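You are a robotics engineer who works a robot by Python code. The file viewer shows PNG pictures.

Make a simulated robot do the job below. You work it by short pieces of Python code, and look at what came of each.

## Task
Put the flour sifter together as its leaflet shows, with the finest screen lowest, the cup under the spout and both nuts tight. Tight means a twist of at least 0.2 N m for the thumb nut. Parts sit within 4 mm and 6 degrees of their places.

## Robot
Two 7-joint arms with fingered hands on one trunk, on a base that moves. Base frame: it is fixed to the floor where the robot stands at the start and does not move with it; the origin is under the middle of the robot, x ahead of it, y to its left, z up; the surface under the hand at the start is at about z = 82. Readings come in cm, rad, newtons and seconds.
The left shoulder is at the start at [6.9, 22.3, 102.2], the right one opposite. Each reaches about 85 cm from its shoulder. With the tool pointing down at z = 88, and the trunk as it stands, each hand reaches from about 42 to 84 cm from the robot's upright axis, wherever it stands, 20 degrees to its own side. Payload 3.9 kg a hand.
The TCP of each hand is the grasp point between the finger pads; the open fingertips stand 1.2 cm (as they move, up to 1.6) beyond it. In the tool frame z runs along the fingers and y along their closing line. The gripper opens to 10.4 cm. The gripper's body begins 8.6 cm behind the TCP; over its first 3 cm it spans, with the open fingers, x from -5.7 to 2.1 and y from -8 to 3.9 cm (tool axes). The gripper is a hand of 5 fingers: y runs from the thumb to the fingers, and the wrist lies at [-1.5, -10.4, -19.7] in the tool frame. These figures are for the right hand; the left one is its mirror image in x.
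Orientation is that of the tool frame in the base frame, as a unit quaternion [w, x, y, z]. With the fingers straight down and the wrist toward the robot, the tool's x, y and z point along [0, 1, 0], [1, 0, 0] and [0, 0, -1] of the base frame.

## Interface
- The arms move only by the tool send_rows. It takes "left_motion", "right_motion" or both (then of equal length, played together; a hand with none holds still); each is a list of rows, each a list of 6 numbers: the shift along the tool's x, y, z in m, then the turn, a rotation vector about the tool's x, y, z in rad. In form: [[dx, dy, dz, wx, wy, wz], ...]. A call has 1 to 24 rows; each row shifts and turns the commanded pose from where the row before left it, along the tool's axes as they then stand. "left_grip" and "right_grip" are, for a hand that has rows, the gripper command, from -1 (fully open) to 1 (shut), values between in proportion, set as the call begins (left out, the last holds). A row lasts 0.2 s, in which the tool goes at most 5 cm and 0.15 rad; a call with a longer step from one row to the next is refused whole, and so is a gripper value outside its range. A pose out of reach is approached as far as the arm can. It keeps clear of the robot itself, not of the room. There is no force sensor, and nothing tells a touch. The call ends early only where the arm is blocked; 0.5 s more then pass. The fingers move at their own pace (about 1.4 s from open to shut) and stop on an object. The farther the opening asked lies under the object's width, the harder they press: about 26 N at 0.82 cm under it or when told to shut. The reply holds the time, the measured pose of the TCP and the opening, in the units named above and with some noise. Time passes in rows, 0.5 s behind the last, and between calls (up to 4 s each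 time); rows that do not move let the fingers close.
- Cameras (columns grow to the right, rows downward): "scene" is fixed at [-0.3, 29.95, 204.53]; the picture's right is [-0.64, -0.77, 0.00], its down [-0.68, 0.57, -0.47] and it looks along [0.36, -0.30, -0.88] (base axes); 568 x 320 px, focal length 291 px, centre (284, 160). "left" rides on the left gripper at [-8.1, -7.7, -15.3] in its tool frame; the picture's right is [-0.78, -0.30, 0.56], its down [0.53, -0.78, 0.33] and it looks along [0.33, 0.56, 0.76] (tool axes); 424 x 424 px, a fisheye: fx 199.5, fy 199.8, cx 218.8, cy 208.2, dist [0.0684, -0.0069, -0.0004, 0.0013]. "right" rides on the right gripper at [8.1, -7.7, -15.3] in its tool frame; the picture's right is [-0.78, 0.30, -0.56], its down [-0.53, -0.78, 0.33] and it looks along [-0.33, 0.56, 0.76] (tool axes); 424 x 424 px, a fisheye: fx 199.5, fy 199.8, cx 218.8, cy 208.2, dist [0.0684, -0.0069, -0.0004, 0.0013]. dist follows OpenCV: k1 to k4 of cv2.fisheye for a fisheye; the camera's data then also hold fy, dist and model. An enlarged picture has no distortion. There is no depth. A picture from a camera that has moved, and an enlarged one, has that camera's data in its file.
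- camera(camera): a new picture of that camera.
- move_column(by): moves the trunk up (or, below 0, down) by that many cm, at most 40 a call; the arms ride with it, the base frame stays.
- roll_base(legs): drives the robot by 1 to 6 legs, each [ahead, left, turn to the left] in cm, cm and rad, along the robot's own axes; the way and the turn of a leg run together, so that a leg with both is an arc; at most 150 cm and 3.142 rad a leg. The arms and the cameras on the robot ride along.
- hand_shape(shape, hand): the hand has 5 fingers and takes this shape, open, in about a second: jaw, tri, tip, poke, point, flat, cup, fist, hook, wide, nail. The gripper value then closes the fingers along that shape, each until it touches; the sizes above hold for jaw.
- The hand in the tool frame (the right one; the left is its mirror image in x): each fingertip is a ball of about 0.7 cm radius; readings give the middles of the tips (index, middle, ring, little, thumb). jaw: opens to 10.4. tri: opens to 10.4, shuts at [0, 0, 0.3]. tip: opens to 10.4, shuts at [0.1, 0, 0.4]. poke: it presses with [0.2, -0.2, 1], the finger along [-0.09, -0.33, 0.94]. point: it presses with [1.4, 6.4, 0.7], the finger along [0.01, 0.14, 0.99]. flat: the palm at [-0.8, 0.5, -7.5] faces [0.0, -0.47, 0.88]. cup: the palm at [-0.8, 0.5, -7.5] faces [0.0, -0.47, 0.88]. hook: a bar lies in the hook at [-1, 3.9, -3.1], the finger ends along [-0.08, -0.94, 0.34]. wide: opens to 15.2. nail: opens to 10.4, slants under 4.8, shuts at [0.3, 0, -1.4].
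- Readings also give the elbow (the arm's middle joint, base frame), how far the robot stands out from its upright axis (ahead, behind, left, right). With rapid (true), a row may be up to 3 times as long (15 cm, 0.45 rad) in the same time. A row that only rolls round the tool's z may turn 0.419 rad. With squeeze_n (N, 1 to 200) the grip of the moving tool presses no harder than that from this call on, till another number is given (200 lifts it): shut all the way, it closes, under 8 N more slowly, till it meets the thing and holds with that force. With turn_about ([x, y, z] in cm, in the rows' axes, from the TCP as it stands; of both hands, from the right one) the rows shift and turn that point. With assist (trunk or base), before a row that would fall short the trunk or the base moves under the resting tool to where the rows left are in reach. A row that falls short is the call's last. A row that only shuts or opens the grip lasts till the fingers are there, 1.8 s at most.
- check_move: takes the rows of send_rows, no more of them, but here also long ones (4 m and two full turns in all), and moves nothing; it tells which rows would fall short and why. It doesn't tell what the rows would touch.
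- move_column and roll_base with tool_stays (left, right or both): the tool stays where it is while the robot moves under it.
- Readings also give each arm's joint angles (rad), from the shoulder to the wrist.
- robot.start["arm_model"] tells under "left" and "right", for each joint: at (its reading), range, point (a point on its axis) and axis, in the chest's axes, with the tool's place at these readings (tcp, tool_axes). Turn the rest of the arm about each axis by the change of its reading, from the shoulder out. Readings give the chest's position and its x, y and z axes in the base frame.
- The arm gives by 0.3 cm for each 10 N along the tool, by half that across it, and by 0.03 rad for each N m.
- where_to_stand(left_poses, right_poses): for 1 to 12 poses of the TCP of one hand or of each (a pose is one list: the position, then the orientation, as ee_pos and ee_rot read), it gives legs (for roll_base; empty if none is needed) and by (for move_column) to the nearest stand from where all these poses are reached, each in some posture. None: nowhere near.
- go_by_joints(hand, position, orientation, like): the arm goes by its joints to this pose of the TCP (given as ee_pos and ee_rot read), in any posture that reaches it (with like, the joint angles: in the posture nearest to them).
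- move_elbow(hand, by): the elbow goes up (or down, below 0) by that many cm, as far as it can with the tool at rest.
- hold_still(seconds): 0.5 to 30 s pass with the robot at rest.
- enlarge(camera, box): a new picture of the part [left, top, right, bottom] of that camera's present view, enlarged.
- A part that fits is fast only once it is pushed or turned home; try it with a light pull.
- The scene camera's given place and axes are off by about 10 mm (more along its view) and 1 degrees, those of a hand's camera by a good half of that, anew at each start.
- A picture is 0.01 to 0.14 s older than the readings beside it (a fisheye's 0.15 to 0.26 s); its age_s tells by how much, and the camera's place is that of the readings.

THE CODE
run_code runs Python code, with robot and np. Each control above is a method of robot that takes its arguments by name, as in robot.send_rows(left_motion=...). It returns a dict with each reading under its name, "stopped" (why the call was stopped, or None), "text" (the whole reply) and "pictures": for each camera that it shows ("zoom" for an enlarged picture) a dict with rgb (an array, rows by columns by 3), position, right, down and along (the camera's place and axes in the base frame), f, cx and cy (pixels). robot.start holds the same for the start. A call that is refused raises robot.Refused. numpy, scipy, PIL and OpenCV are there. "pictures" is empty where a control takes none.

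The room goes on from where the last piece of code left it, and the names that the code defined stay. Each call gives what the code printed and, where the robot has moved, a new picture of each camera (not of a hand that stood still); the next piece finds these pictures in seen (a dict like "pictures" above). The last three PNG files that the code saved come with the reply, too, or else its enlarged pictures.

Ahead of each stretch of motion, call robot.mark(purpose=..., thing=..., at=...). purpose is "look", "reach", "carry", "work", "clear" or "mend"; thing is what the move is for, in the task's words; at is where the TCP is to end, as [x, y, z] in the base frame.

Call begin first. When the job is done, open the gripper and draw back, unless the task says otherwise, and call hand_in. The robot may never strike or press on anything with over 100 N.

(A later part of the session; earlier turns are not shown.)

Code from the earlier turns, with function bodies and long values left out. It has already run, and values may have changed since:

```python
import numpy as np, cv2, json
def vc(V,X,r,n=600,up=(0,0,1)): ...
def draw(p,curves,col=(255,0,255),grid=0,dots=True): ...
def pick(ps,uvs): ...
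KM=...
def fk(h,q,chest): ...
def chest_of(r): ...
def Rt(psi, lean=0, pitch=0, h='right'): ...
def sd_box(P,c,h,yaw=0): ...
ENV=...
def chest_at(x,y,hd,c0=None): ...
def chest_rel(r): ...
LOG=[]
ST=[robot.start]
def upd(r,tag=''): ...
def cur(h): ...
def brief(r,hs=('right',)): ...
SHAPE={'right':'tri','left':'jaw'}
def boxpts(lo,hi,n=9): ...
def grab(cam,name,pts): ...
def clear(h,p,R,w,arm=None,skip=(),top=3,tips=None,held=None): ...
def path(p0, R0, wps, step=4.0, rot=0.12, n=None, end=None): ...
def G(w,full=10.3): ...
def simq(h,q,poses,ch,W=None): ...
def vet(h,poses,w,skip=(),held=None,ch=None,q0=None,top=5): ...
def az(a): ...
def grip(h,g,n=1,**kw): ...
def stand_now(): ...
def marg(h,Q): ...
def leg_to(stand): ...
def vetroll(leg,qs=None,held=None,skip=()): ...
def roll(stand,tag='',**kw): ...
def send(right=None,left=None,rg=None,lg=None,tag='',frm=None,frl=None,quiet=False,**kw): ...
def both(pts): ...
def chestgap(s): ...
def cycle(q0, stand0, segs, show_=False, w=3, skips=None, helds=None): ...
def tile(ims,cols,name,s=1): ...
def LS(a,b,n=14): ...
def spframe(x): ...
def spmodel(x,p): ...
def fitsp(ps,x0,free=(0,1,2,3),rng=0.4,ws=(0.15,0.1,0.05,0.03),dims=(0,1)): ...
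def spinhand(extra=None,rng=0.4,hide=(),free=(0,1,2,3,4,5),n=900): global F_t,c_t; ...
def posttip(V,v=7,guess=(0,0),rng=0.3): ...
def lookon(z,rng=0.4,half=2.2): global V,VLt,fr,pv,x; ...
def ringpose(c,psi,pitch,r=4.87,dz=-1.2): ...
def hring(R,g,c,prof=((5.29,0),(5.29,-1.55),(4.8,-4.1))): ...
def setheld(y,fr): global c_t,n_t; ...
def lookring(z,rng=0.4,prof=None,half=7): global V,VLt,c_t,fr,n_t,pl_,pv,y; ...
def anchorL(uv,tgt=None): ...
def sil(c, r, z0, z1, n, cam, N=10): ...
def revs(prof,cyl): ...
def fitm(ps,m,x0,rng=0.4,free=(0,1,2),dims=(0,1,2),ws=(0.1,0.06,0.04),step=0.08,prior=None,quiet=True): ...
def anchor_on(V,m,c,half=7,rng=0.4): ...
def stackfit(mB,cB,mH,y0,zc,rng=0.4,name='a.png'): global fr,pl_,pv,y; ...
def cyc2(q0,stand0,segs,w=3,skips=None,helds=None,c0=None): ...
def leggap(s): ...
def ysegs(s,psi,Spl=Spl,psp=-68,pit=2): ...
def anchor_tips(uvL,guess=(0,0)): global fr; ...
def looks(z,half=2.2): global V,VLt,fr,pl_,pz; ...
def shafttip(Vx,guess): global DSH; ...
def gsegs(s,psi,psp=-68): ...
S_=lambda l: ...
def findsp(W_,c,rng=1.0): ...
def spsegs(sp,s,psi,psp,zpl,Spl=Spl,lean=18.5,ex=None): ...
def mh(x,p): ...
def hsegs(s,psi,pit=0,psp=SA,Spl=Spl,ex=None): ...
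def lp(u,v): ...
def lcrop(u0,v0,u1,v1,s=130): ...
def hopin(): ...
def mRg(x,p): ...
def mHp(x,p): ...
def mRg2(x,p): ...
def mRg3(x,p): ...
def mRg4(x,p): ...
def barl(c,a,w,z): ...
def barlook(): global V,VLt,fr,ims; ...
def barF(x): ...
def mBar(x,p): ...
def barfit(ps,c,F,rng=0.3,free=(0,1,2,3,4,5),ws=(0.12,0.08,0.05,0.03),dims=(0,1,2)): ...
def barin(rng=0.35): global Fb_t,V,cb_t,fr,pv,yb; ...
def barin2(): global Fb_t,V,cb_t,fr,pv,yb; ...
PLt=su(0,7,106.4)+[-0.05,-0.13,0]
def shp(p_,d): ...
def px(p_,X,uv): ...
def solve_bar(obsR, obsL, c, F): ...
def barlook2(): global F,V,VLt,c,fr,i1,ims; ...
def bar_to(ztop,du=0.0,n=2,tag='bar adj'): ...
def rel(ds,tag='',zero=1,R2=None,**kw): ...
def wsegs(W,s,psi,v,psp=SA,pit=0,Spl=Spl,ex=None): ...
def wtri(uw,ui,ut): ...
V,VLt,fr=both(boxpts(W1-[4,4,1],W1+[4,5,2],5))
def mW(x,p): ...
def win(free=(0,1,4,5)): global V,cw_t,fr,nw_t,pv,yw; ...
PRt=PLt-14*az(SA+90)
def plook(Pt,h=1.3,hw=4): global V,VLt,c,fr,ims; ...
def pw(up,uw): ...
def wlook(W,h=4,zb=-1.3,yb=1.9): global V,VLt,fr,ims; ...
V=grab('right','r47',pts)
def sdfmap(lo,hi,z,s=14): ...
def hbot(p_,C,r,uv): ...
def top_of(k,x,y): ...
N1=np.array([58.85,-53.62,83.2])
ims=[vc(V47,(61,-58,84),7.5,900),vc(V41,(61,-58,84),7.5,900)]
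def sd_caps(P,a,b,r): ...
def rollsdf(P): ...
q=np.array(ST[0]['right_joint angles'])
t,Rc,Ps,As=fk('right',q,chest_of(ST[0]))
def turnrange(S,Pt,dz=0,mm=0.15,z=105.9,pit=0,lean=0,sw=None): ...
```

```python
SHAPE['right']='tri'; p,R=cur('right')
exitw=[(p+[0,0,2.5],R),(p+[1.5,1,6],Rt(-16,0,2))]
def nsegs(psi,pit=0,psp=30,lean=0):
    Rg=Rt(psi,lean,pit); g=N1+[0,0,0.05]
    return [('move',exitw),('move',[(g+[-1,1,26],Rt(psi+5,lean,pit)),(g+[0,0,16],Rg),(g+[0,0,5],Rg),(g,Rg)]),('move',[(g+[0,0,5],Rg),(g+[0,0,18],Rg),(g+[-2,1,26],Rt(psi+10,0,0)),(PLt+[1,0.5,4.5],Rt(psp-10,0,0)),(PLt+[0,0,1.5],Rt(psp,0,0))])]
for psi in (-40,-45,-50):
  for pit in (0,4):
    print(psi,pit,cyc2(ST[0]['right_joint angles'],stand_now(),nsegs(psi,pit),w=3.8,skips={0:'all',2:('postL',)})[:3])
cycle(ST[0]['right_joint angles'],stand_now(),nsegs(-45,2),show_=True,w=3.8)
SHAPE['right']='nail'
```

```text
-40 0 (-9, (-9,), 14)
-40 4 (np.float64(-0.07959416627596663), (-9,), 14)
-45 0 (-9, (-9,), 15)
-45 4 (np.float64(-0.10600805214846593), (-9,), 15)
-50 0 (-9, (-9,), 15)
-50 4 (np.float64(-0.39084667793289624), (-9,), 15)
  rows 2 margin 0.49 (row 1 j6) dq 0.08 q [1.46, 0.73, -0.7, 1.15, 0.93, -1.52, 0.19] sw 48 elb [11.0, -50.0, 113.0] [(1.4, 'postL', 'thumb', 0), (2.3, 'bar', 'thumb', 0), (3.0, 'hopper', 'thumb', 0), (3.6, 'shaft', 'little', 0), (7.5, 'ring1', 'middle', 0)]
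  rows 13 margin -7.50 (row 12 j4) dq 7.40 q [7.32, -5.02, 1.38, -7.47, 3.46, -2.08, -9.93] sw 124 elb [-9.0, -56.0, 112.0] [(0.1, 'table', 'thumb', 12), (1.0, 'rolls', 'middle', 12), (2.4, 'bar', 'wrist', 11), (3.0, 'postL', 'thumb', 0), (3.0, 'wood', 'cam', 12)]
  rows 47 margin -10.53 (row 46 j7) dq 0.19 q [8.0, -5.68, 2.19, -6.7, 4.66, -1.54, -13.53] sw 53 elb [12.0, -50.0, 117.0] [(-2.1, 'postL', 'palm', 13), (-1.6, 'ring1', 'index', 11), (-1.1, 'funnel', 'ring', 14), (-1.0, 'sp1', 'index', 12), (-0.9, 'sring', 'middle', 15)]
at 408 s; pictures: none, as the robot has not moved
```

```python
SHAPE['right']='tri'
def nsegs(S,psi,pit=0,psp=30,lean=0):
    Rg=Rt(psi,lean,pit); g=N1+[0,0,0.05]
    return [('move',exitw),('roll',S),('move',[(g+[-1,1,26],Rt(psi+5,lean,pit)),(g+[0,0,16],Rg),(g+[0,0,5],Rg),(g,Rg)]),('move',[(g+[0,0,5],Rg),(g+[0,0,18],Rg),(g+[-2,1,26],Rt(psi+10,0,0)),(PLt+[1,0.5,4.5],Rt(psp-10,0,0)),(PLt+[0,0,1.5],Rt(psp,0,0))])]
for x_ in (-3,0):
  for y_ in (-5,-10,-16):
    for h_ in (-25,-14,0):
        S=(x_,y_,h_); o=cyc2(ST[0]['right_joint angles'],stand_now(),nsegs(S,-45,2),w=3.8,skips={0:'all',3:('postL',)})
        if o[0]>0.1:
            tr=[turnrange(S,Pt) for Pt in (PLt,PRt)]; print(S,o[:3],[(round(t[0][0]),round(t[1][0])) for t in tr],round(chestgap(S),1))
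SHAPE['right']='nail'
```

```text
(-3, -5, -14) (np.float64(0.35), (1.0, 'rolls', 'middle', 2), 34) [(61, -54), (16, -94)] 12.4
(-3, -5, 0) (np.float64(0.34), (1.0, 'rolls', 'middle', 2), 36) [(55, -50), (35, -80)] 15.9
(-3, -10, -14) (np.float64(0.36), (1.0, 'rolls', 'middle', 2), 34) [(61, -44), (36, -74)] 12.6
(-3, -10, 0) (np.float64(0.26), (1.0, 'rolls', 'middle', 2), 36) [(65, -45), (45, -70)] 16.1
(-3, -16, -25) (np.float64(0.26), (1.0, 'rolls', 'middle', 2), 41) [(70, -45), (40, -70)] 10.9
(-3, -16, -14) (np.float64(0.31), (1.0, 'rolls', 'middle', 2), 34) [(66, -34), (56, -59)] 12.9
(-3, -16, 0) (np.float64(0.17), (-0.1, 'bar', 'fore', 2), 36) [(70, -30), (55, -55)] 16.4
(0, -5, -25) (np.float64(0.26), (1.0, 'rolls', 'middle', 2), 36) [(55, -60), (10, -110)] 7.5
(0, -5, -14) (np.float64(0.34), (1.0, 'rolls', 'middle', 2), 34) [(56, -49), (26, -84)] 9.4
(0, -5, 0) (np.float64(0.29), (1.0, 'rolls', 'middle', 2), 36) [(60, -50), (40, -75)] 12.9
(0, -10, -25) (np.float64(0.37), (1.0, 'rolls', 'middle', 2), 38) [(65, -50), (30, -80)] 7.7
(0, -10, -14) (np.float64(0.32), (1.0, 'rolls', 'middle', 2), 34) [(61, -39), (51, -69)] 9.6
(0, -10, 0) (np.float64(0.2), (0.6, 'bar', 'fore', 2), 36) [(65, -45), (45, -65)] 13.1
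(0, -16, -25) (np.float64(0.36), (1.0, 'rolls', 'middle', 2), 41) [(70, -40), (55, -60)] 7.9
(0, -16, -14) (np.float64(0.24), (0.5, 'bar', 'fore', 2), 34) [(66, -29), (51, -54)] 9.9
(0, -16, 0) (np.float64(0.11), (-0.7, 'bar', 'fore', 2), 36) [(75, -30), (55, -55)] 13.4
at 408 s; pictures: none, as the robot has not moved
```

```python
p,R=cur('right'); ps=path(p,R,[(p+[0,0,2.5],R),(p+[2,2,6.5],Rt(-18,0,2))],n=5); r=send(right=ps,tag='exit w2')
robot.mark(purpose='reach',thing='thumb nut',at=[58.85,-53.6,83.25])
r=upd(robot.hand_shape(shape='tri',hand='right'),'tri'); SHAPE['right']='tri'
Sn=(-3,-8,-14); vetroll(leg_to(Sn)); r=roll(Sn,'to nut 1')
p,R=cur('right'); Rg=Rt(-45,0,2); g=N1+[0,0,0.05]
ps=path(p,R,[(g+[-1,1,26],Rt(-40,0,2)),(g+[0,0,17],Rg),(g+[0,0,8],Rg)]); q=vet('right',ps,4,top=7); vet('right',path(*ps[-1],[(g,Rg)]),3.8,q0=q,top=8)
```

```text
t 410.0 stopped None base [-5.32, -2.17, -0.262] chest [-6.23, -1.43, 115.79]
  right [47.63, -53.97, 111.11] [0.013, 0.809, 0.587, 0.009] w 2.65 q [1.48, 0.7, -0.7, 1.17, 0.9, -1.56, 0.25] elb [11.89, -50.09, 113.2] sw 48
  err right [-0.06  0.09  0.32] [ 0.02  0.19 -0.07]
  roll [3.7, -5.05, 0.02] chest gap 12.5 [(3.8, 'postL', 'right', 'thumb', 11), (5.6, 'shaft', 'right', 'thumb', 15), (5.7, 'bar', 'right', 'thumb', 7), (6.6, 'hopper', 'right', 'thumb', 0)]
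t 412.8 stopped None base [-2.83, -7.57, -0.243] chest [-3.6, -7.42, 115.61]
  stand [ -2.83  -7.57 -13.92] right [50.76, -59.07, 111.1] w 10.29
  rows 10 margin 0.42 (row 3 j6) dq 0.14 q [1.26, 0.43, -0.9, 0.95, 0.47, -1.33, 0.91] sw 56 elb [20.0, -49.0, 106.0] [(3.5, 'bar', 'palm', 8), (3.7, 'postL', 'fore', 9), (4.5, 'hopper', 'fore', 7), (6.2, 'metal', 'thumb', 9), (6.2, 'ring1', 'palm', 9), (6.3, 'rolls', 'middle', 9), (6.9, 'shaft', 'thumb', 0)]
  rows 2 margin 0.75 (row 0 j6) dq 0.09 q [1.16, 0.39, -0.93, 0.85, 0.42, -1.17, 0.96] sw 57 elb [20.0, -47.0, 103.0] [(0.1, 'table', 'thumb', 1), (1.0, 'rolls', 'middle', 1), (2.3, 'bar', 'fore', 1), (3.0, 'postL', 'fore', 0), (3.0, 'wood', 'cam', 1), (3.3, 'cap', 'index', 1), (3.7, 'rack', 'thumb', 1), (4.3, 'plate', 'little', 1)]
at 413 s; pictures: scene, right, left
```

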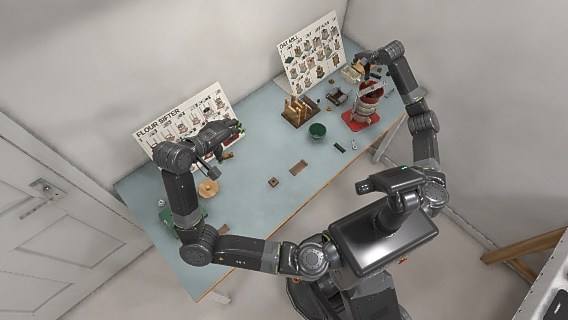

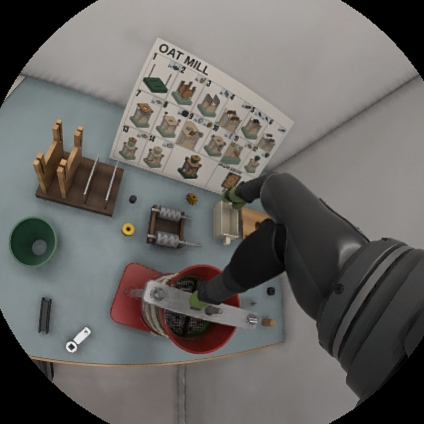

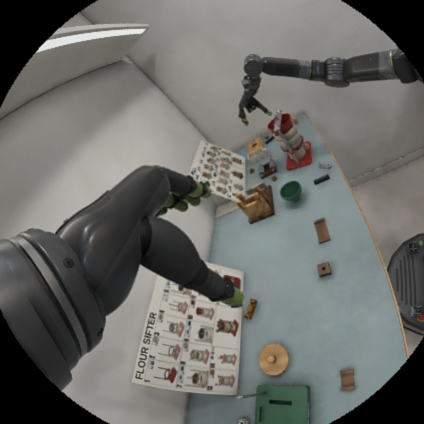

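```python
r=send(right=ps,rg=G(3.8),tag='nut1 high'); print(r['right_fingertips'])
p,R=cur('right'); vet('right',path(p,R,[(g,Rg)]),3.8,top=6)
VS=grab('scene','tmps',boxpts((30,-66,95),(62,-40,115),5)); VLt=grab('left','tmpl',boxpts((35,-60,84),(62,-45,115),6))
tile([vc(VS,(47,-52,106),14,900),vc(VLt,(50,-52,100),18,900)],2,'a.png')
```

```text
t 415.1 stopped None base [-2.84, -7.55, -0.243] chest [-3.75, -7.13, 115.63]
  right [59.08, -53.37, 91.18] [0.019, 0.924, 0.383, 0.007] w 3.78 q [1.26, 0.42, -0.9, 0.94, 0.46, -1.33, 0.91] elb [20.2, -48.13, 105.97] sw 56
  err right [ 0.23  0.25 -0.07] [-0.29 -0.16  0.03]
[[0.91, 2.56, 0.36], [-0.9, 2.67, 0.36], [-2.43, -0.72, -5.51], [-3.57, -0.82, -6.18], [0.04, -2.86, 0.37]]
  rows 2 margin 0.76 (row 0 j6) dq 0.09 q [1.17, 0.39, -0.92, 0.83, 0.42, -1.16, 0.95] sw 57 elb [20.0, -47.0, 103.0] [(0.1, 'table', 'thumb', 1), (1.0, 'rolls', 'middle', 1), (2.4, 'bar', 'fore', 1), (3.0, 'wood', 'cam', 1), (3.2, 'postL', 'fore', 0), (3.3, 'cap', 'index', 1)]
at 415 s; pictures: scene, right, a.png
```

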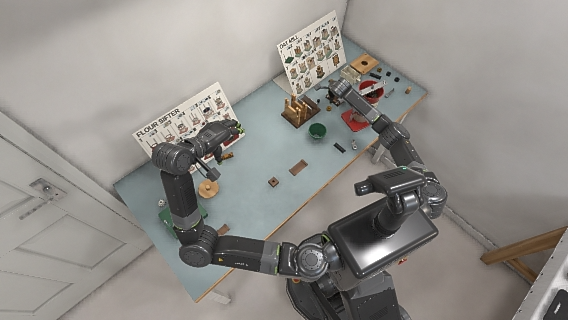

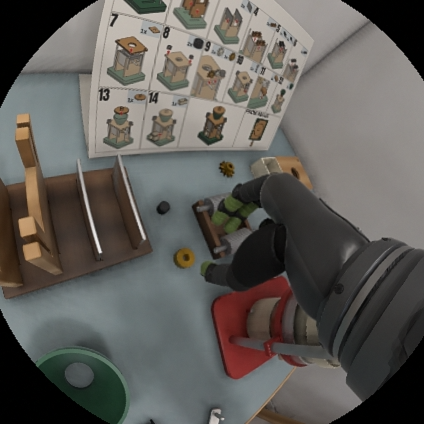

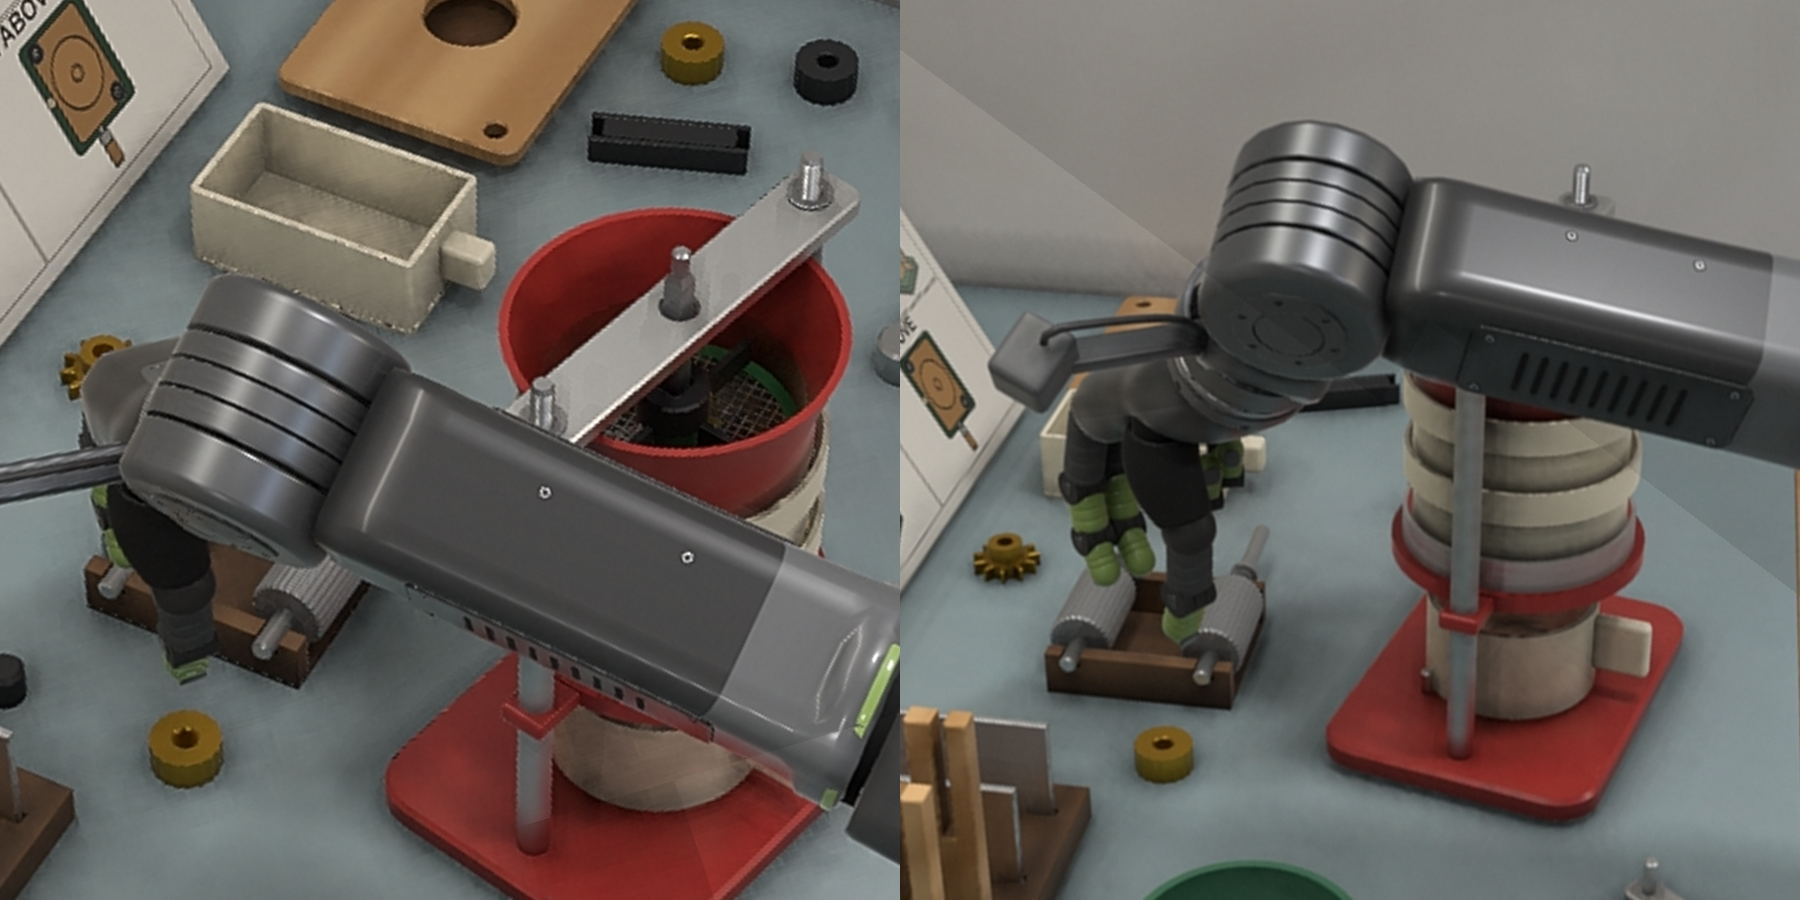

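```python
p,R=cur('right'); ps=path(p,R,[(g+[0,0,2.2],Rg)],step=2); ps+=ps[-1:]; r=send(right=ps,tag='nut1 hover'); print(r['right_fingertips'])
def nlook(N,h=4):
    global V,VLt,fr,ims
    p,R=cur('right')
    V,VLt,fr=both(np.vstack([boxpts(N-[2,2,1.5],N+[2,2,0.5],4),boxpts(p-[4,4,1],p+[4,4,2],4)]))
    C=[N]+[fr[0]+fr[1]@np.array(ST[0]['right_fingertips'][k]) for k in (0,4)]
    ims=[vc(X,c_,(1.8,1.3,1.3,h)[i],470) for X in (V,VLt) for i,c_ in enumerate(C+[(N+fr[0])/2])]; tile([draw(i,[],grid=50) for i in ims],4,'a.png')
nlook(N1)
```

```text
t 417.3 stopped None base [-2.84, -7.54, -0.243] chest [-3.76, -7.13, 115.63]
  right [58.91, -53.7, 85.59] [0.012, 0.923, 0.384, 0.007] w 3.78 q [1.19, 0.4, -0.9, 0.88, 0.43, -1.22, 0.93] elb [19.63, -47.27, 103.64] sw 56
  err right [ 0.06 -0.08  0.14] [0.45 0.15 0.18]
[[0.91, 2.56, 0.36], [-0.9, 2.67, 0.36], [-2.43, -0.72, -5.51], [-3.57, -0.82, -6.18], [0.04, -2.86, 0.37]]
at 417 s; pictures: scene, right, a.png
```

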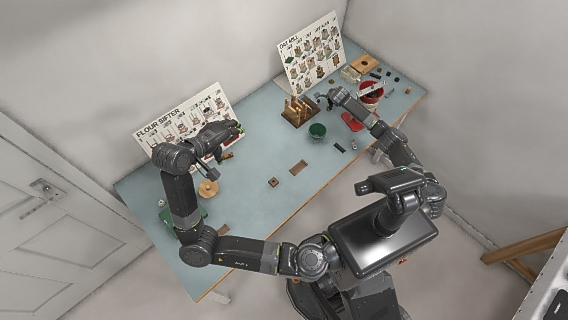

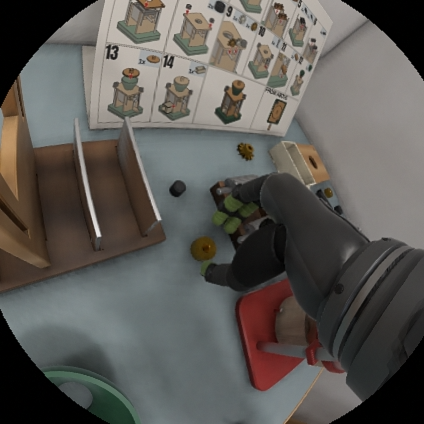

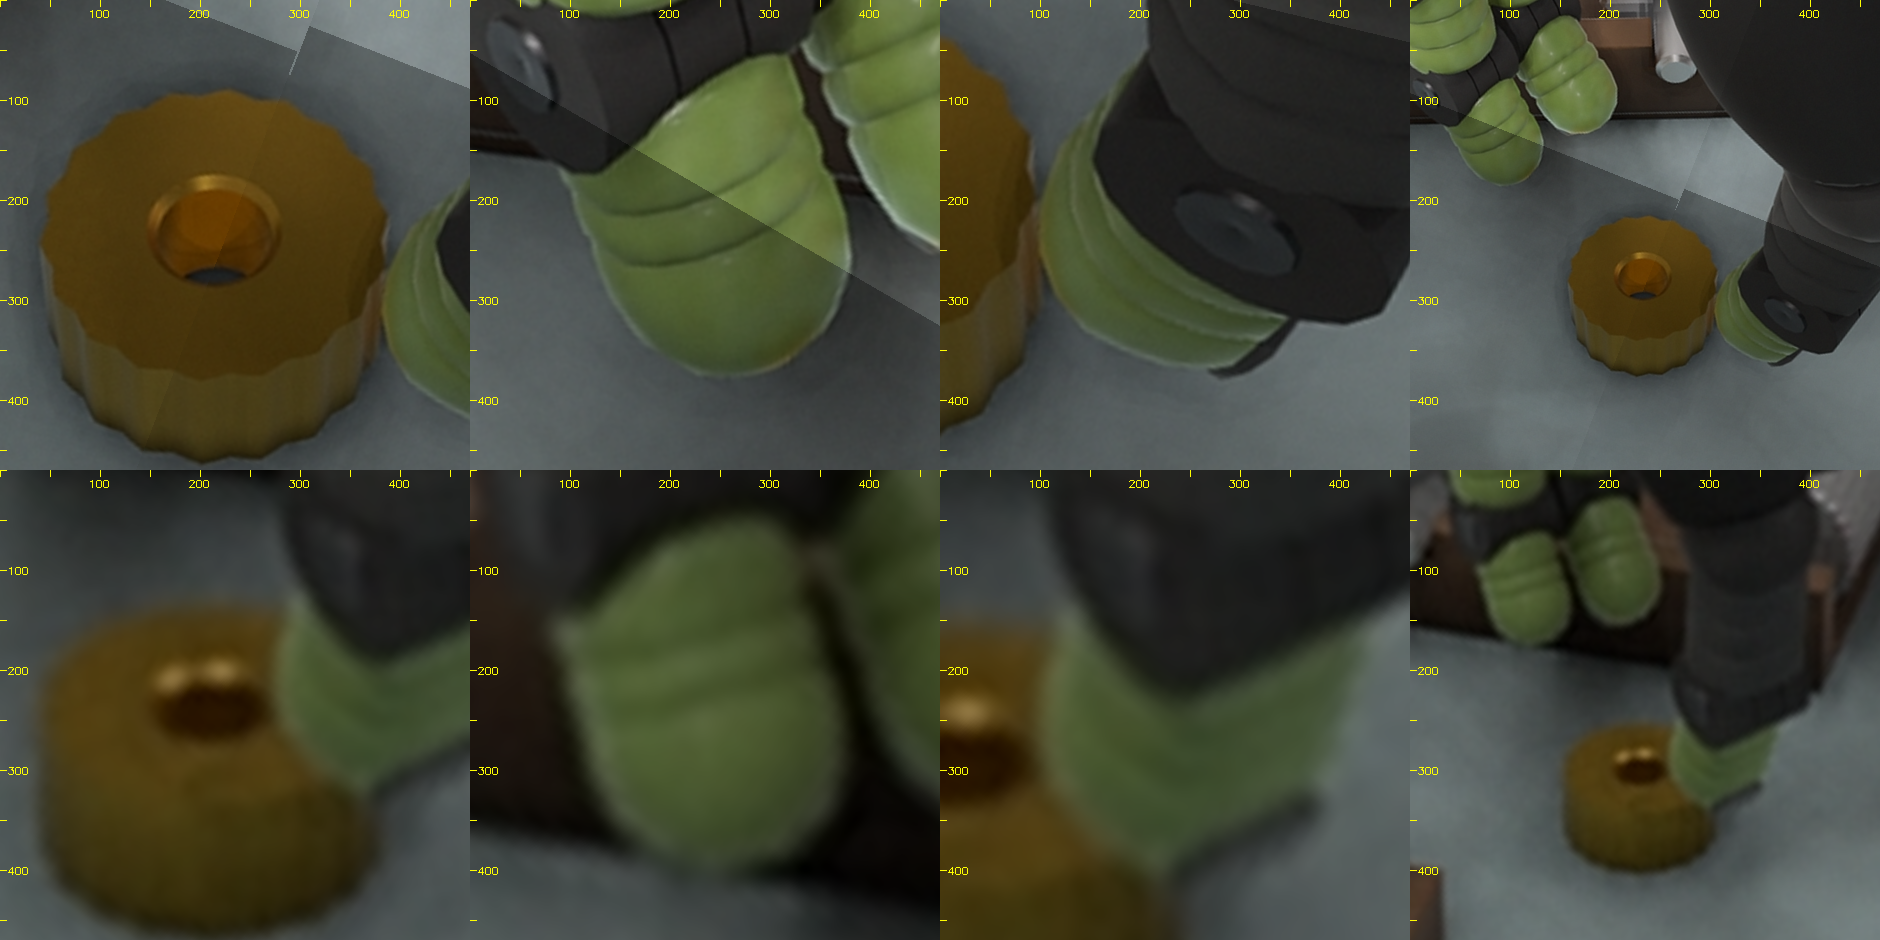

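```python
import inspect
print(cur('right'))
print(ST[0]['text'])
```

```text
(array([ 58.91, -53.7 ,  85.59]), array([[ 0.70486545,  0.7089952 ,  0.02214735],
       [ 0.70933134, -0.70467537, -0.01678308],
       [ 0.00370756,  0.02753962, -0.99961384]]))
time: 417.3
left_ee_pos: [45.39, 11.38, 128.95]
left_ee_rot: [0.171, 0.975, 0.138, 0.023]
left_width: 10.35
left_shape: jaw
left_fingertips: [[-0.59, 5.79, 0.25], [1.14, 5.93, 0.45], [2.81, 6.0, 0.06], [4.29, 5.69, -1.89], [0.04, -5.89, 0.1]]
left_joint angles: [1.644, 1.005, -0.508, 1.504, 1.972, -1.724, -0.278]
left_elbow: [29.71, 35.44, 117.73]
right_ee_pos: [58.91, -53.7, 85.59]
right_ee_rot: [0.012, 0.923, 0.384, 0.007]
right_width: 3.78
right_shape: tri
right_fingertips: [[0.91, 2.56, 0.36], [-0.9, 2.67, 0.36], [-2.43, -0.72, -5.51], [-3.57, -0.82, -6.18], [0.04, -2.86, 0.37]]
right_joint angles: [1.189, 0.398, -0.895, 0.876, 0.426, -1.222, 0.93]
right_elbow: [19.63, -47.27, 103.64]
right joints allow a turn about the tool's z of: [0.524, -1.047]
trunk travel left (down, up): [-27.2, 12.0]
robot x, y, heading: [-2.84, -7.54, -0.243]
stands out: [75.9, 38.3, 56.8, 41.1]
chest position: [-3.76, -7.13, 115.63]
chest axes: [[0.9698, -0.2377, -0.0552], [0.238, 0.9713, -0.0008], [0.0538, -0.0124, 0.9985]]
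at 417 s; pictures: none, as the robot has not moved
```

```python
nlook(N1)
A,Bi,Bt=wtri([(214,229),(208,232)],[(252,250),(245,272)],[(240,230),(250,258)])
print(A,Bi,Bt,fr)
```

```text
[ 59.04 -53.66  83.18] [0.04 0.04]
[ 61.51 -55.03  85.13] [0.03 0.03]
[ 57.05 -51.83  85.04] [0.02 0.02]
washer [-0.01 -0.13  2.57]
ball i [0.77 2.64 0.69]
ball t [-0.12 -2.78  0.63]
washer - middle, tool [-0.34 -0.06  1.91]
[ 59.04344157 -53.65957231  83.17617487] [ 61.51052637 -55.02805001  85.13193819] [ 57.04624661 -51.83073479  85.03749624] (array([ 59.08018253, -53.69896873,  85.74445324]), array([[ 0.70590343,  0.70792386,  0.02332724],
       [ 0.70829616, -0.70569978, -0.01744638],
       [ 0.00411132,  0.02883806, -0.99957564]]))
at 417 s; pictures: a.png
```

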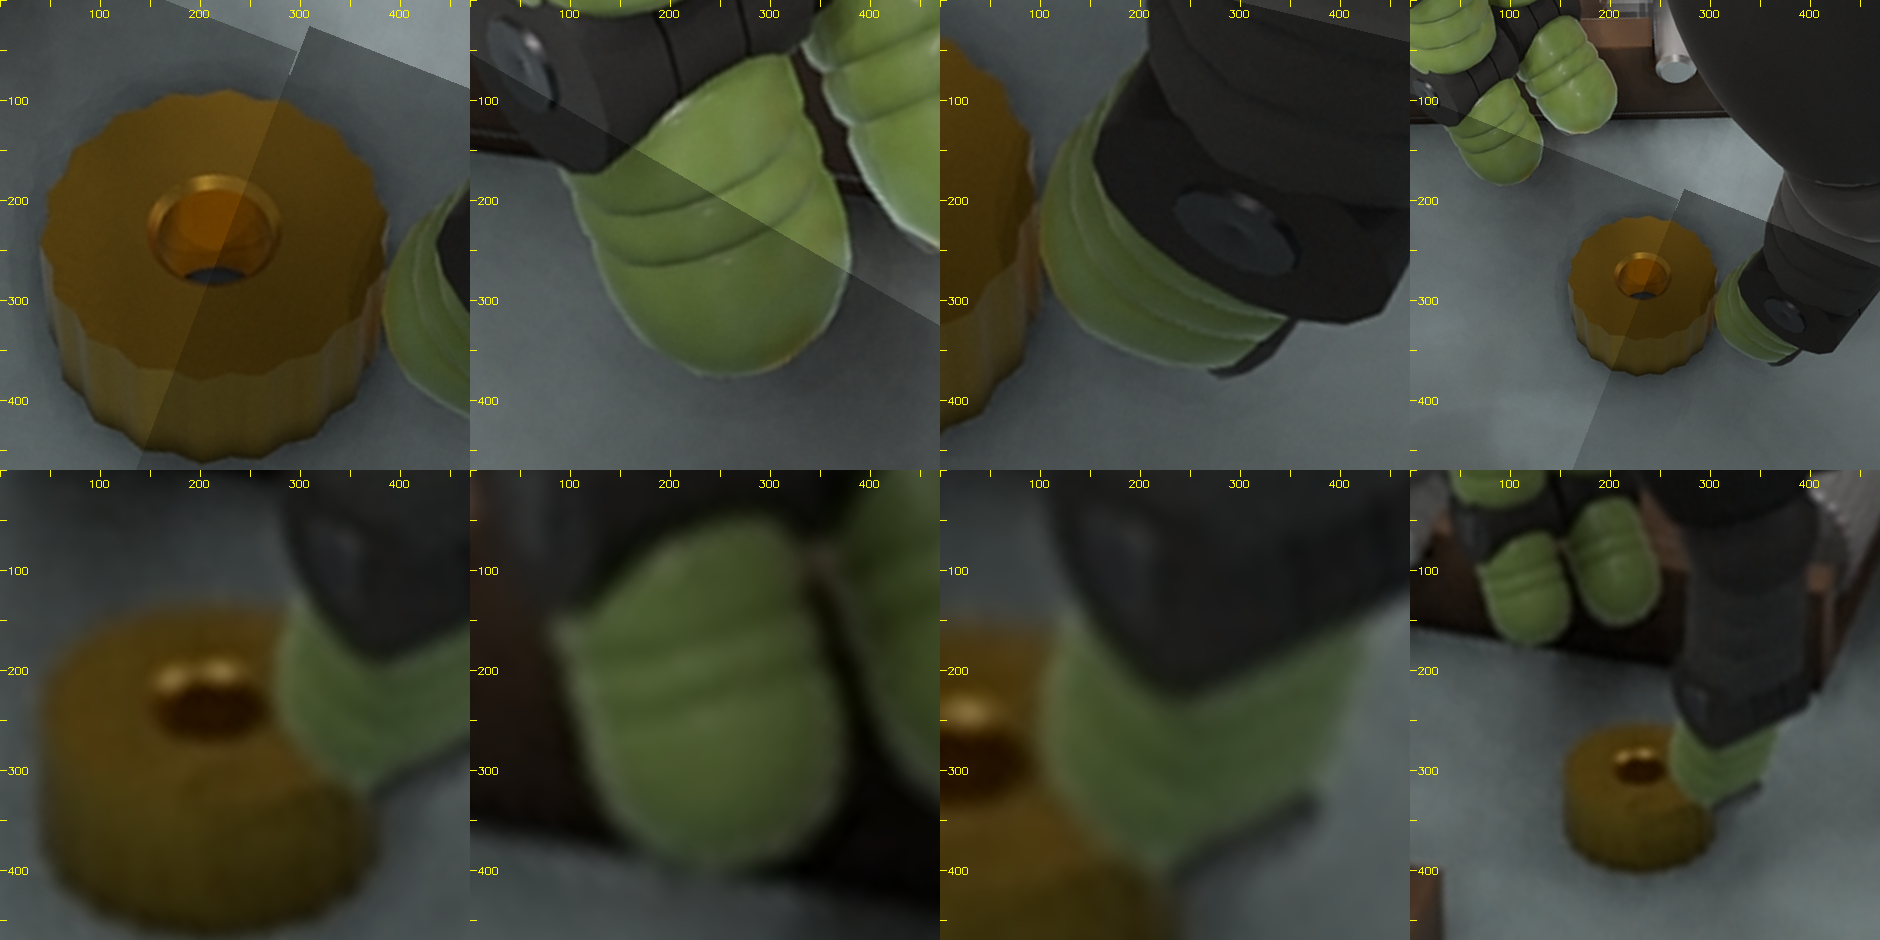

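```python
p,R=cur('right')
d=R@np.array([0.13,-0.19,2.13]); print(d)
r=rel([d*[0.7,0.7,0.4],d*[1,1,0.8],d],'nut1 down',zero=1)
N1=A.copy()
nlook(N1)
```

```text
[ 0.00409727  0.19035343 -2.13392802]
t 418.4 stopped None base [-2.84, -7.54, -0.243] chest [-3.76, -7.12, 115.63]
  right [58.87, -53.61, 83.3] [0.012, 0.923, 0.384, 0.006] w 3.78 q [1.16, 0.39, -0.9, 0.86, 0.41, -1.18, 0.94] elb [19.28, -47.18, 102.72] sw 56
  err right [-0.04 -0.1  -0.16] [-0.04  0.11 -0.  ]
[[0.91, 2.56, 0.36], [-0.9, 2.67, 0.36], [-2.43, -0.72, -5.51], [-3.57, -0.82, -6.18], [0.04, -2.86, 0.37]]
at 418 s; pictures: scene, right, a.png
```

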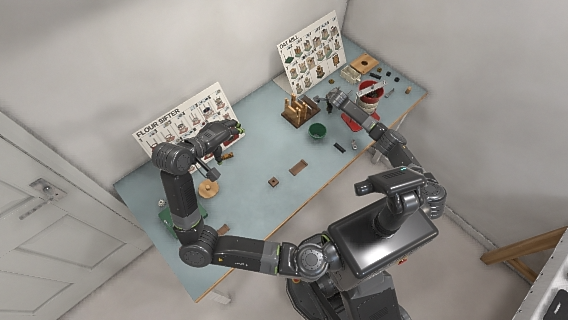

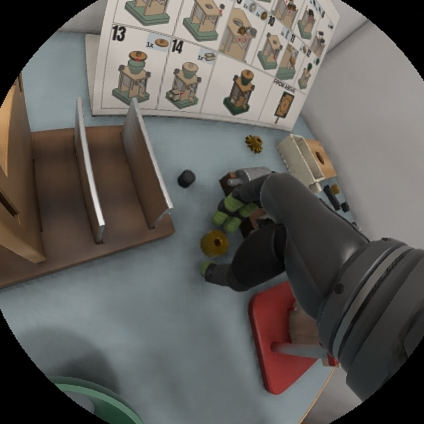

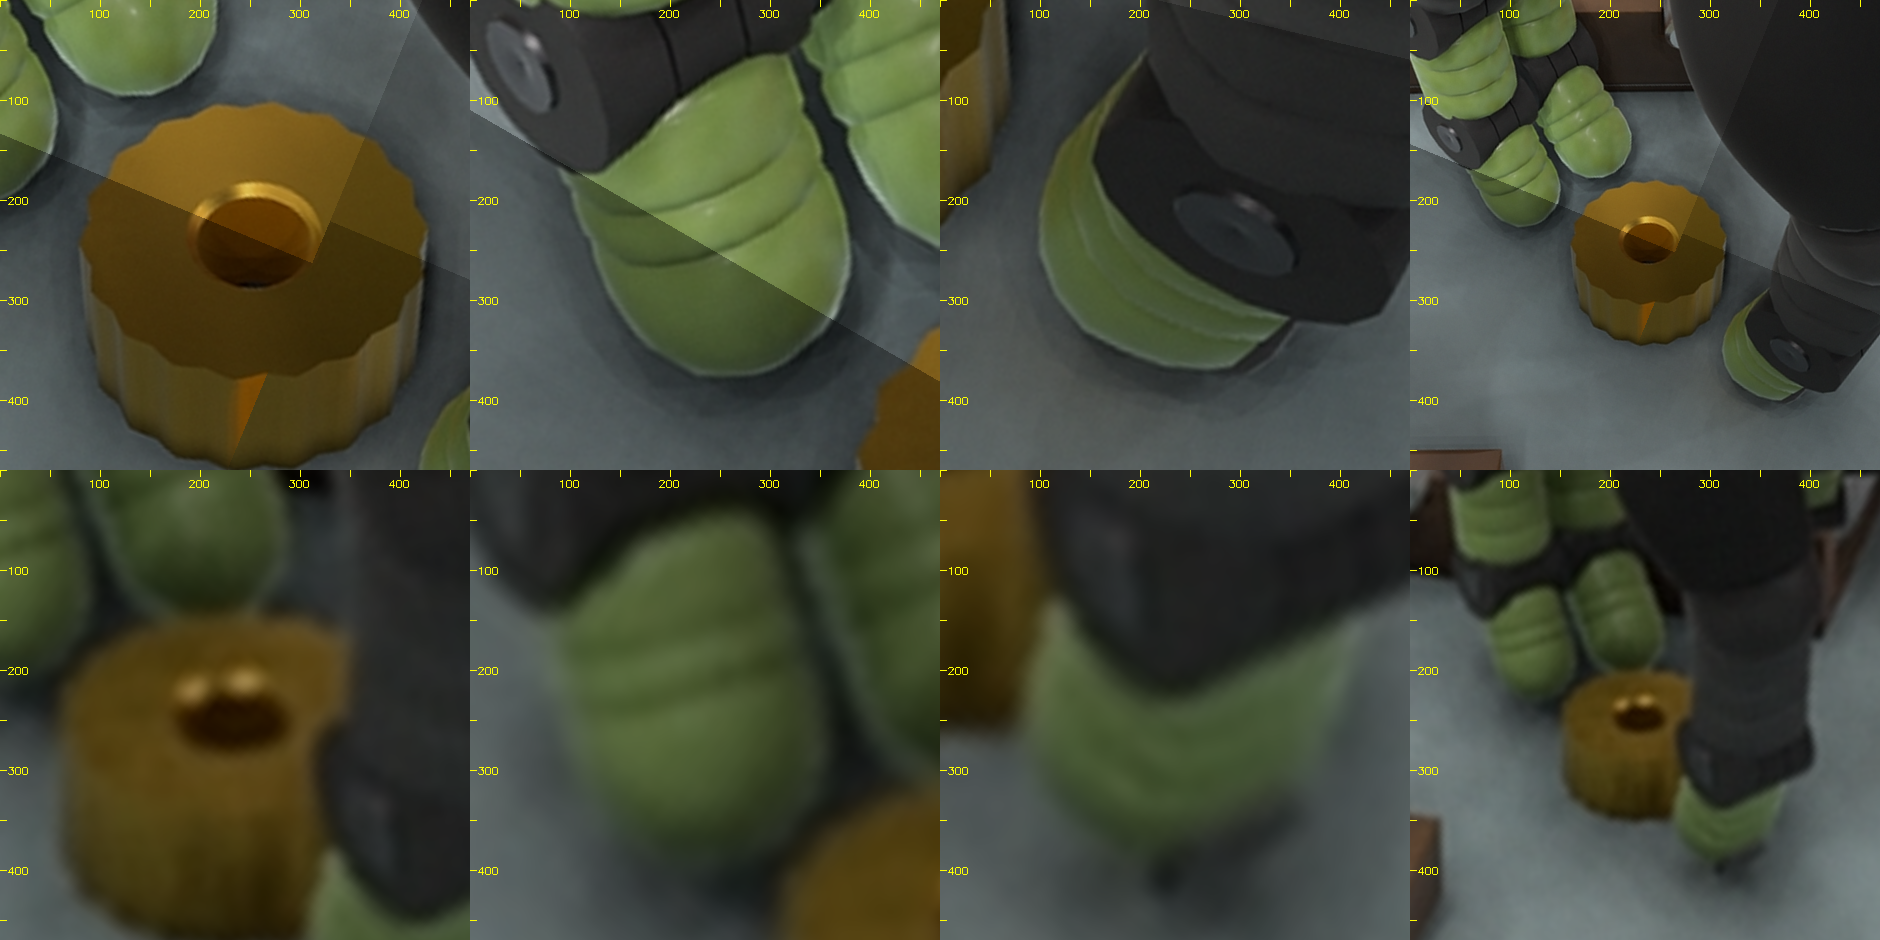

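```python
A,Bi,Bt=wtri([(255,235),(229,241)],[(252,250),(229,266)],[(240,230),(238,250)])
print(cur('right')[0],fr[0])
```

```text
[ 58.95 -53.49  83.31] [0.09 0.09]
[ 61.3  -54.82  83.02] [0.07 0.07]
[ 56.86 -51.68  82.89] [0.03 0.03]
washer [ 0.16 -0.05  0.17]
ball i [0.88 2.54 0.54]
ball t [-0.04 -2.82  0.51]
washer - middle, tool [-0.26  0.09 -0.35]
[ 58.87 -53.61  83.3 ] [ 58.86782885 -53.63300619  83.48269928]
at 418 s; pictures: none, as the robot has not moved
```

```python
r=grip('right',1,squeeze_n=10)
nlook(A)
```

```text
grip t 420.0 None w 2.06 [[0.87, 1.67, 0.43], [-0.85, 1.7, 0.37], [-2.49, -0.72, -6.03], [-3.57, -0.88, -6.69], [0.05, -1.77, 0.36]]
at 420 s; pictures: scene, right, a.png
```

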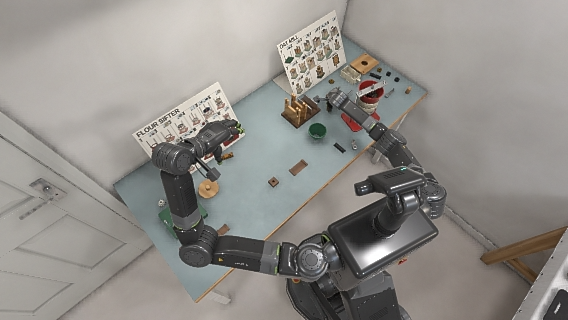

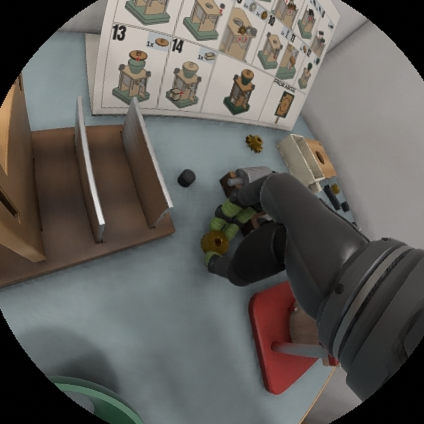

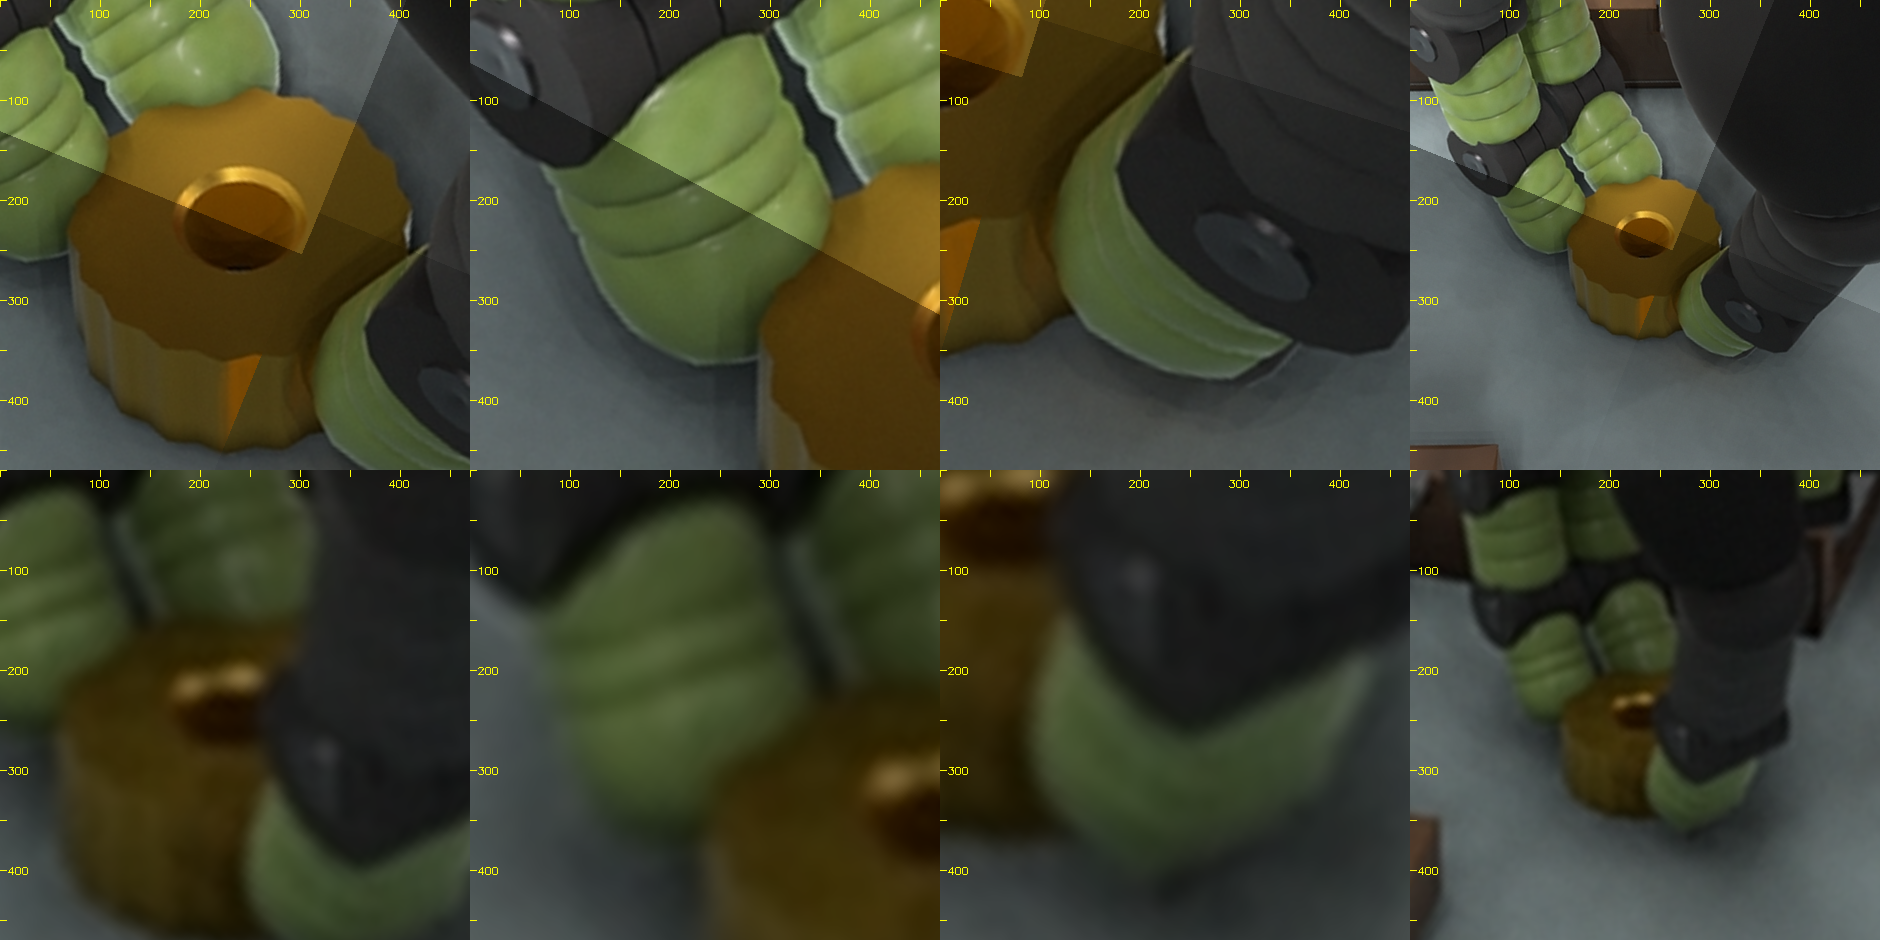

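```python
print(list(ENV.keys()))
Wc=pick([ims[0],ims[4]],[(239,219),(223,235)]); print((Wc-fr[0])@fr[1])
p,R=cur('right')
wps=[(p+[0,0,3],R),(p+[0,0.3,14],R),(np.array([57,-53.3,105.]),Rt(-25,0,1)),(np.array([51,-54.5,110.]),Rt(20,0,0)),(np.r_[PLt[:2],108.9],Rt(50,0,0))]
ps=path(p,R,wps,step=3.5,rot=0.13)
q=vet('right',ps,2.1,top=7)
print(turnrange(stand_now(),PLt,0,z=106.5))
```

```text
['table', 'wallR', 'wallB', 'leaf1', 'leaf2', 'wood', 'rack', 'metal', 'gfun', 'rolls', 'drawer', 'lid', 'wknob', 'crank2', 'bear', 'oatbase', 'oatp1', 'oatp2', 'disc', 'chan', 'plate', 'postL', 'postR', 'sring', 'funnel', 'knob', 'cup', 'shaft', 'sp1', 'ring1', 'gear', 'back', 'hopper', 'bar', 'cap', 'nut2', 'crank']
[ 58.99 -53.58  83.29] [0.09 0.09]
[0.14778683 0.03791622 0.16939588]
  rows 19 margin 0.20 (row 18 j6) dq 0.14 q [1.5, 0.67, -0.59, 0.86, 1.43, -1.81, -0.96] sw 39 elb [16.0, -55.0, 114.0] [(1.4, 'table', 'middle', 0), (1.7, 'postL', 'index', 18), (1.9, 'rolls', 'middle', 0), (2.2, 'bar', 'fore', 0), (3.6, 'rack', 'thumb', 0), (3.9, 'cap', 'index', 0), (4.1, 'wood', 'cam', 0)]
[(np.float64(61.077125578320995), [1.53, 0.64, -0.67, 0.71, 1.5, -1.85, -1.2]), (np.float64(-48.922874421679005), [1.35, 0.76, -0.77, 1.52, 0.68, -1.83, 0.95])]
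at 420 s; pictures: none, as the robot has not moved
```

```python
S=stand_now(); print(S)
for dz in (0,6,9,11.5):
    for Pt,nm in ((PLt,'L'),(PRt,'R')):
        o=turnrange(S,Pt,dz,z=106.5,mm=0.12); print(dz,nm,round(o[0][0]),round(o[1][0]),round(o[0][0]-o[1][0]),o[0][1],o[1][1])
print(KM['right']['lim'])
print([ (t,l['chest position'],l['chest axes'][0],l['trunk travel left (down, up)']) for t,l,_ in LOG if 'col' in t][:8])
```

```text
(-2.84, -7.54, np.float64(-13.922874421679005))
0 L 61 -54 115 [1.53, 0.64, -0.67, 0.71, 1.5, -1.85, -1.2] [1.36, 0.74, -0.79, 1.51, 0.64, -1.88, 1.02]
0 R 31 -84 115 [1.65, 0.74, -0.67, 0.39, 1.31, -1.66, -1.14] [1.45, 0.76, -0.82, 1.11, 0.46, -1.87, 1.15]
6 L 71 -64 135 [1.48, 0.61, -0.74, 0.6, 1.54, -1.84, -1.46] [1.24, 0.71, -0.81, 1.51, 0.54, -1.88, 1.21]
6 R 31 -94 125 [1.47, 0.79, -0.65, 0.53, 1.4, -1.58, -1.12] [1.35, 0.72, -0.81, 1.07, 0.41, -1.87, 1.34]
9 L 76 -69 145 [1.47, 0.57, -0.78, 0.5, 1.54, -1.84, -1.61] [1.19, 0.69, -0.81, 1.5, 0.49, -1.89, 1.3]
9 R 36 -99 135 [1.48, 0.75, -0.68, 0.39, 1.42, -1.58, -1.29] [1.3, 0.7, -0.81, 1.03, 0.38, -1.87, 1.43]
11.5 L 76 -69 145 [1.43, 0.58, -0.79, 0.5, 1.55, -1.81, -1.63] [1.14, 0.69, -0.82, 1.5, 0.47, -1.85, 1.32]
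11.5 R 36 -109 145 [1.43, 0.75, -0.68, 0.39, 1.44, -1.54, -1.31] [1.3, 0.63, -0.81, 0.9, 0.33, -1.88, 1.56]
[[-1.15192  2.96706]
 [-0.40143  2.56563]
 [-2.56563  2.56563]
 [ 0.03491  2.51327]
 [-2.86234  2.86234]
 [-2.00713  2.00713]
 [-3.00197  3.00197]]
[('col', [-6.33, -1.72, 115.85], [0.9678, -0.2464, -0.0523], [-27.4, 11.8])]
at 420 s; pictures: none, as the robot has not moved
```

```python
robot.mark(purpose='carry',thing='thumb nut',at=[float(PLt[0]),float(PLt[1]),107.5])
r=upd(robot.move_column(by=10),'col'); brief(r,('right','left')); print(r['right_fingertips'],r['trunk travel left (down, up)'],r['chest axes'])
if not r['stopped'] and r['right_width']>1.8:
    p,R=cur('right')
    wps=[(p+[0,0.3,5],R),(np.array([57,-53.3,105.]),Rt(-20,0,1)),(np.array([51,-54.5,110.]),Rt(30,0,0)),(np.r_[PLt[:2],108.9],Rt(65,0,0))]
    ps=path(p,R,wps,step=3.5,rot=0.13)
    q=vet('right',ps,2.1,top=7)
```

```text
t 421.8 stopped None base [-2.84, -7.55, -0.243] chest [-5.11, -6.92, 125.5]
  right [58.81, -53.5, 93.24] [0.014, 0.923, 0.384, 0.007] w 0.0 q [1.05, 0.22, -0.47, 0.71, 0.08, -1.15, 0.74] elb [19.83, -42.53, 111.35] sw 30
  left [45.52, 11.52, 138.85] [0.172, 0.975, 0.138, 0.023] w 10.35 q [1.51, 0.85, -0.28, 1.46, 1.8, -1.87, -0.26] elb [31.34, 31.82, 126.16] sw 23
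[[0.91, 0.67, 0.34], [-0.9, 0.51, 0.42], [-2.5, -0.67, -5.6], [-3.6, -0.73, -6.29], [0.04, -0.59, 0.26]] [-37.2, 2.0] [[0.9712, -0.2381, -0.0046], [0.2381, 0.9713, -0.001], [0.0047, -0.0001, 1.0]]
at 422 s; pictures: scene, right, left
```

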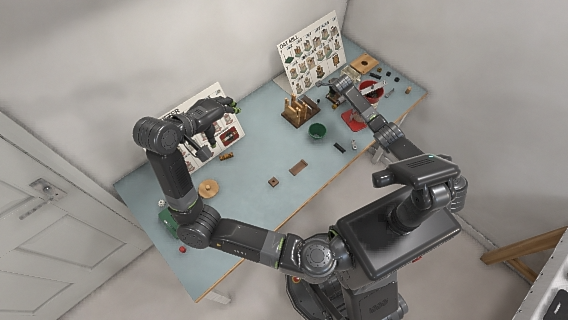

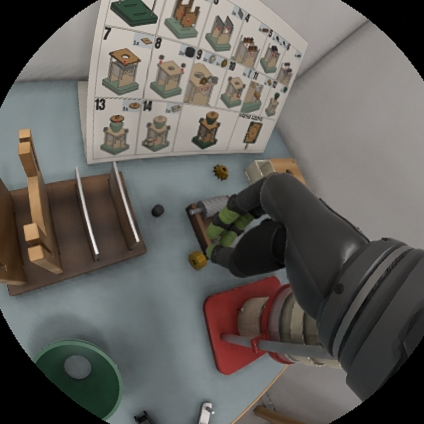

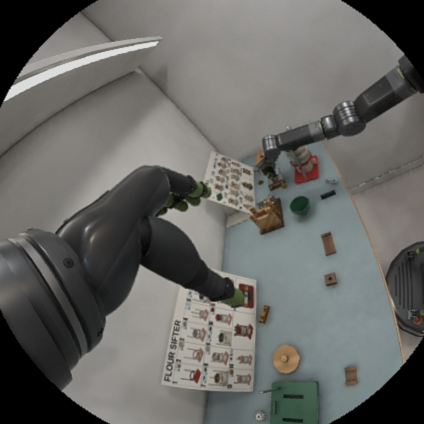

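```python
V,VLt,fr=both(boxpts(N1-[7,7,1.5],N1+[7,7,2],5))
ims=[vc(V,N1-[0,0,0.6],6,800),vc(VLt,N1-[0,0,0.6],6,800)]
tile([draw(i,[],grid=50) for i in ims],2,'a.png')
```

```text
at 422 s; pictures: a.png
```

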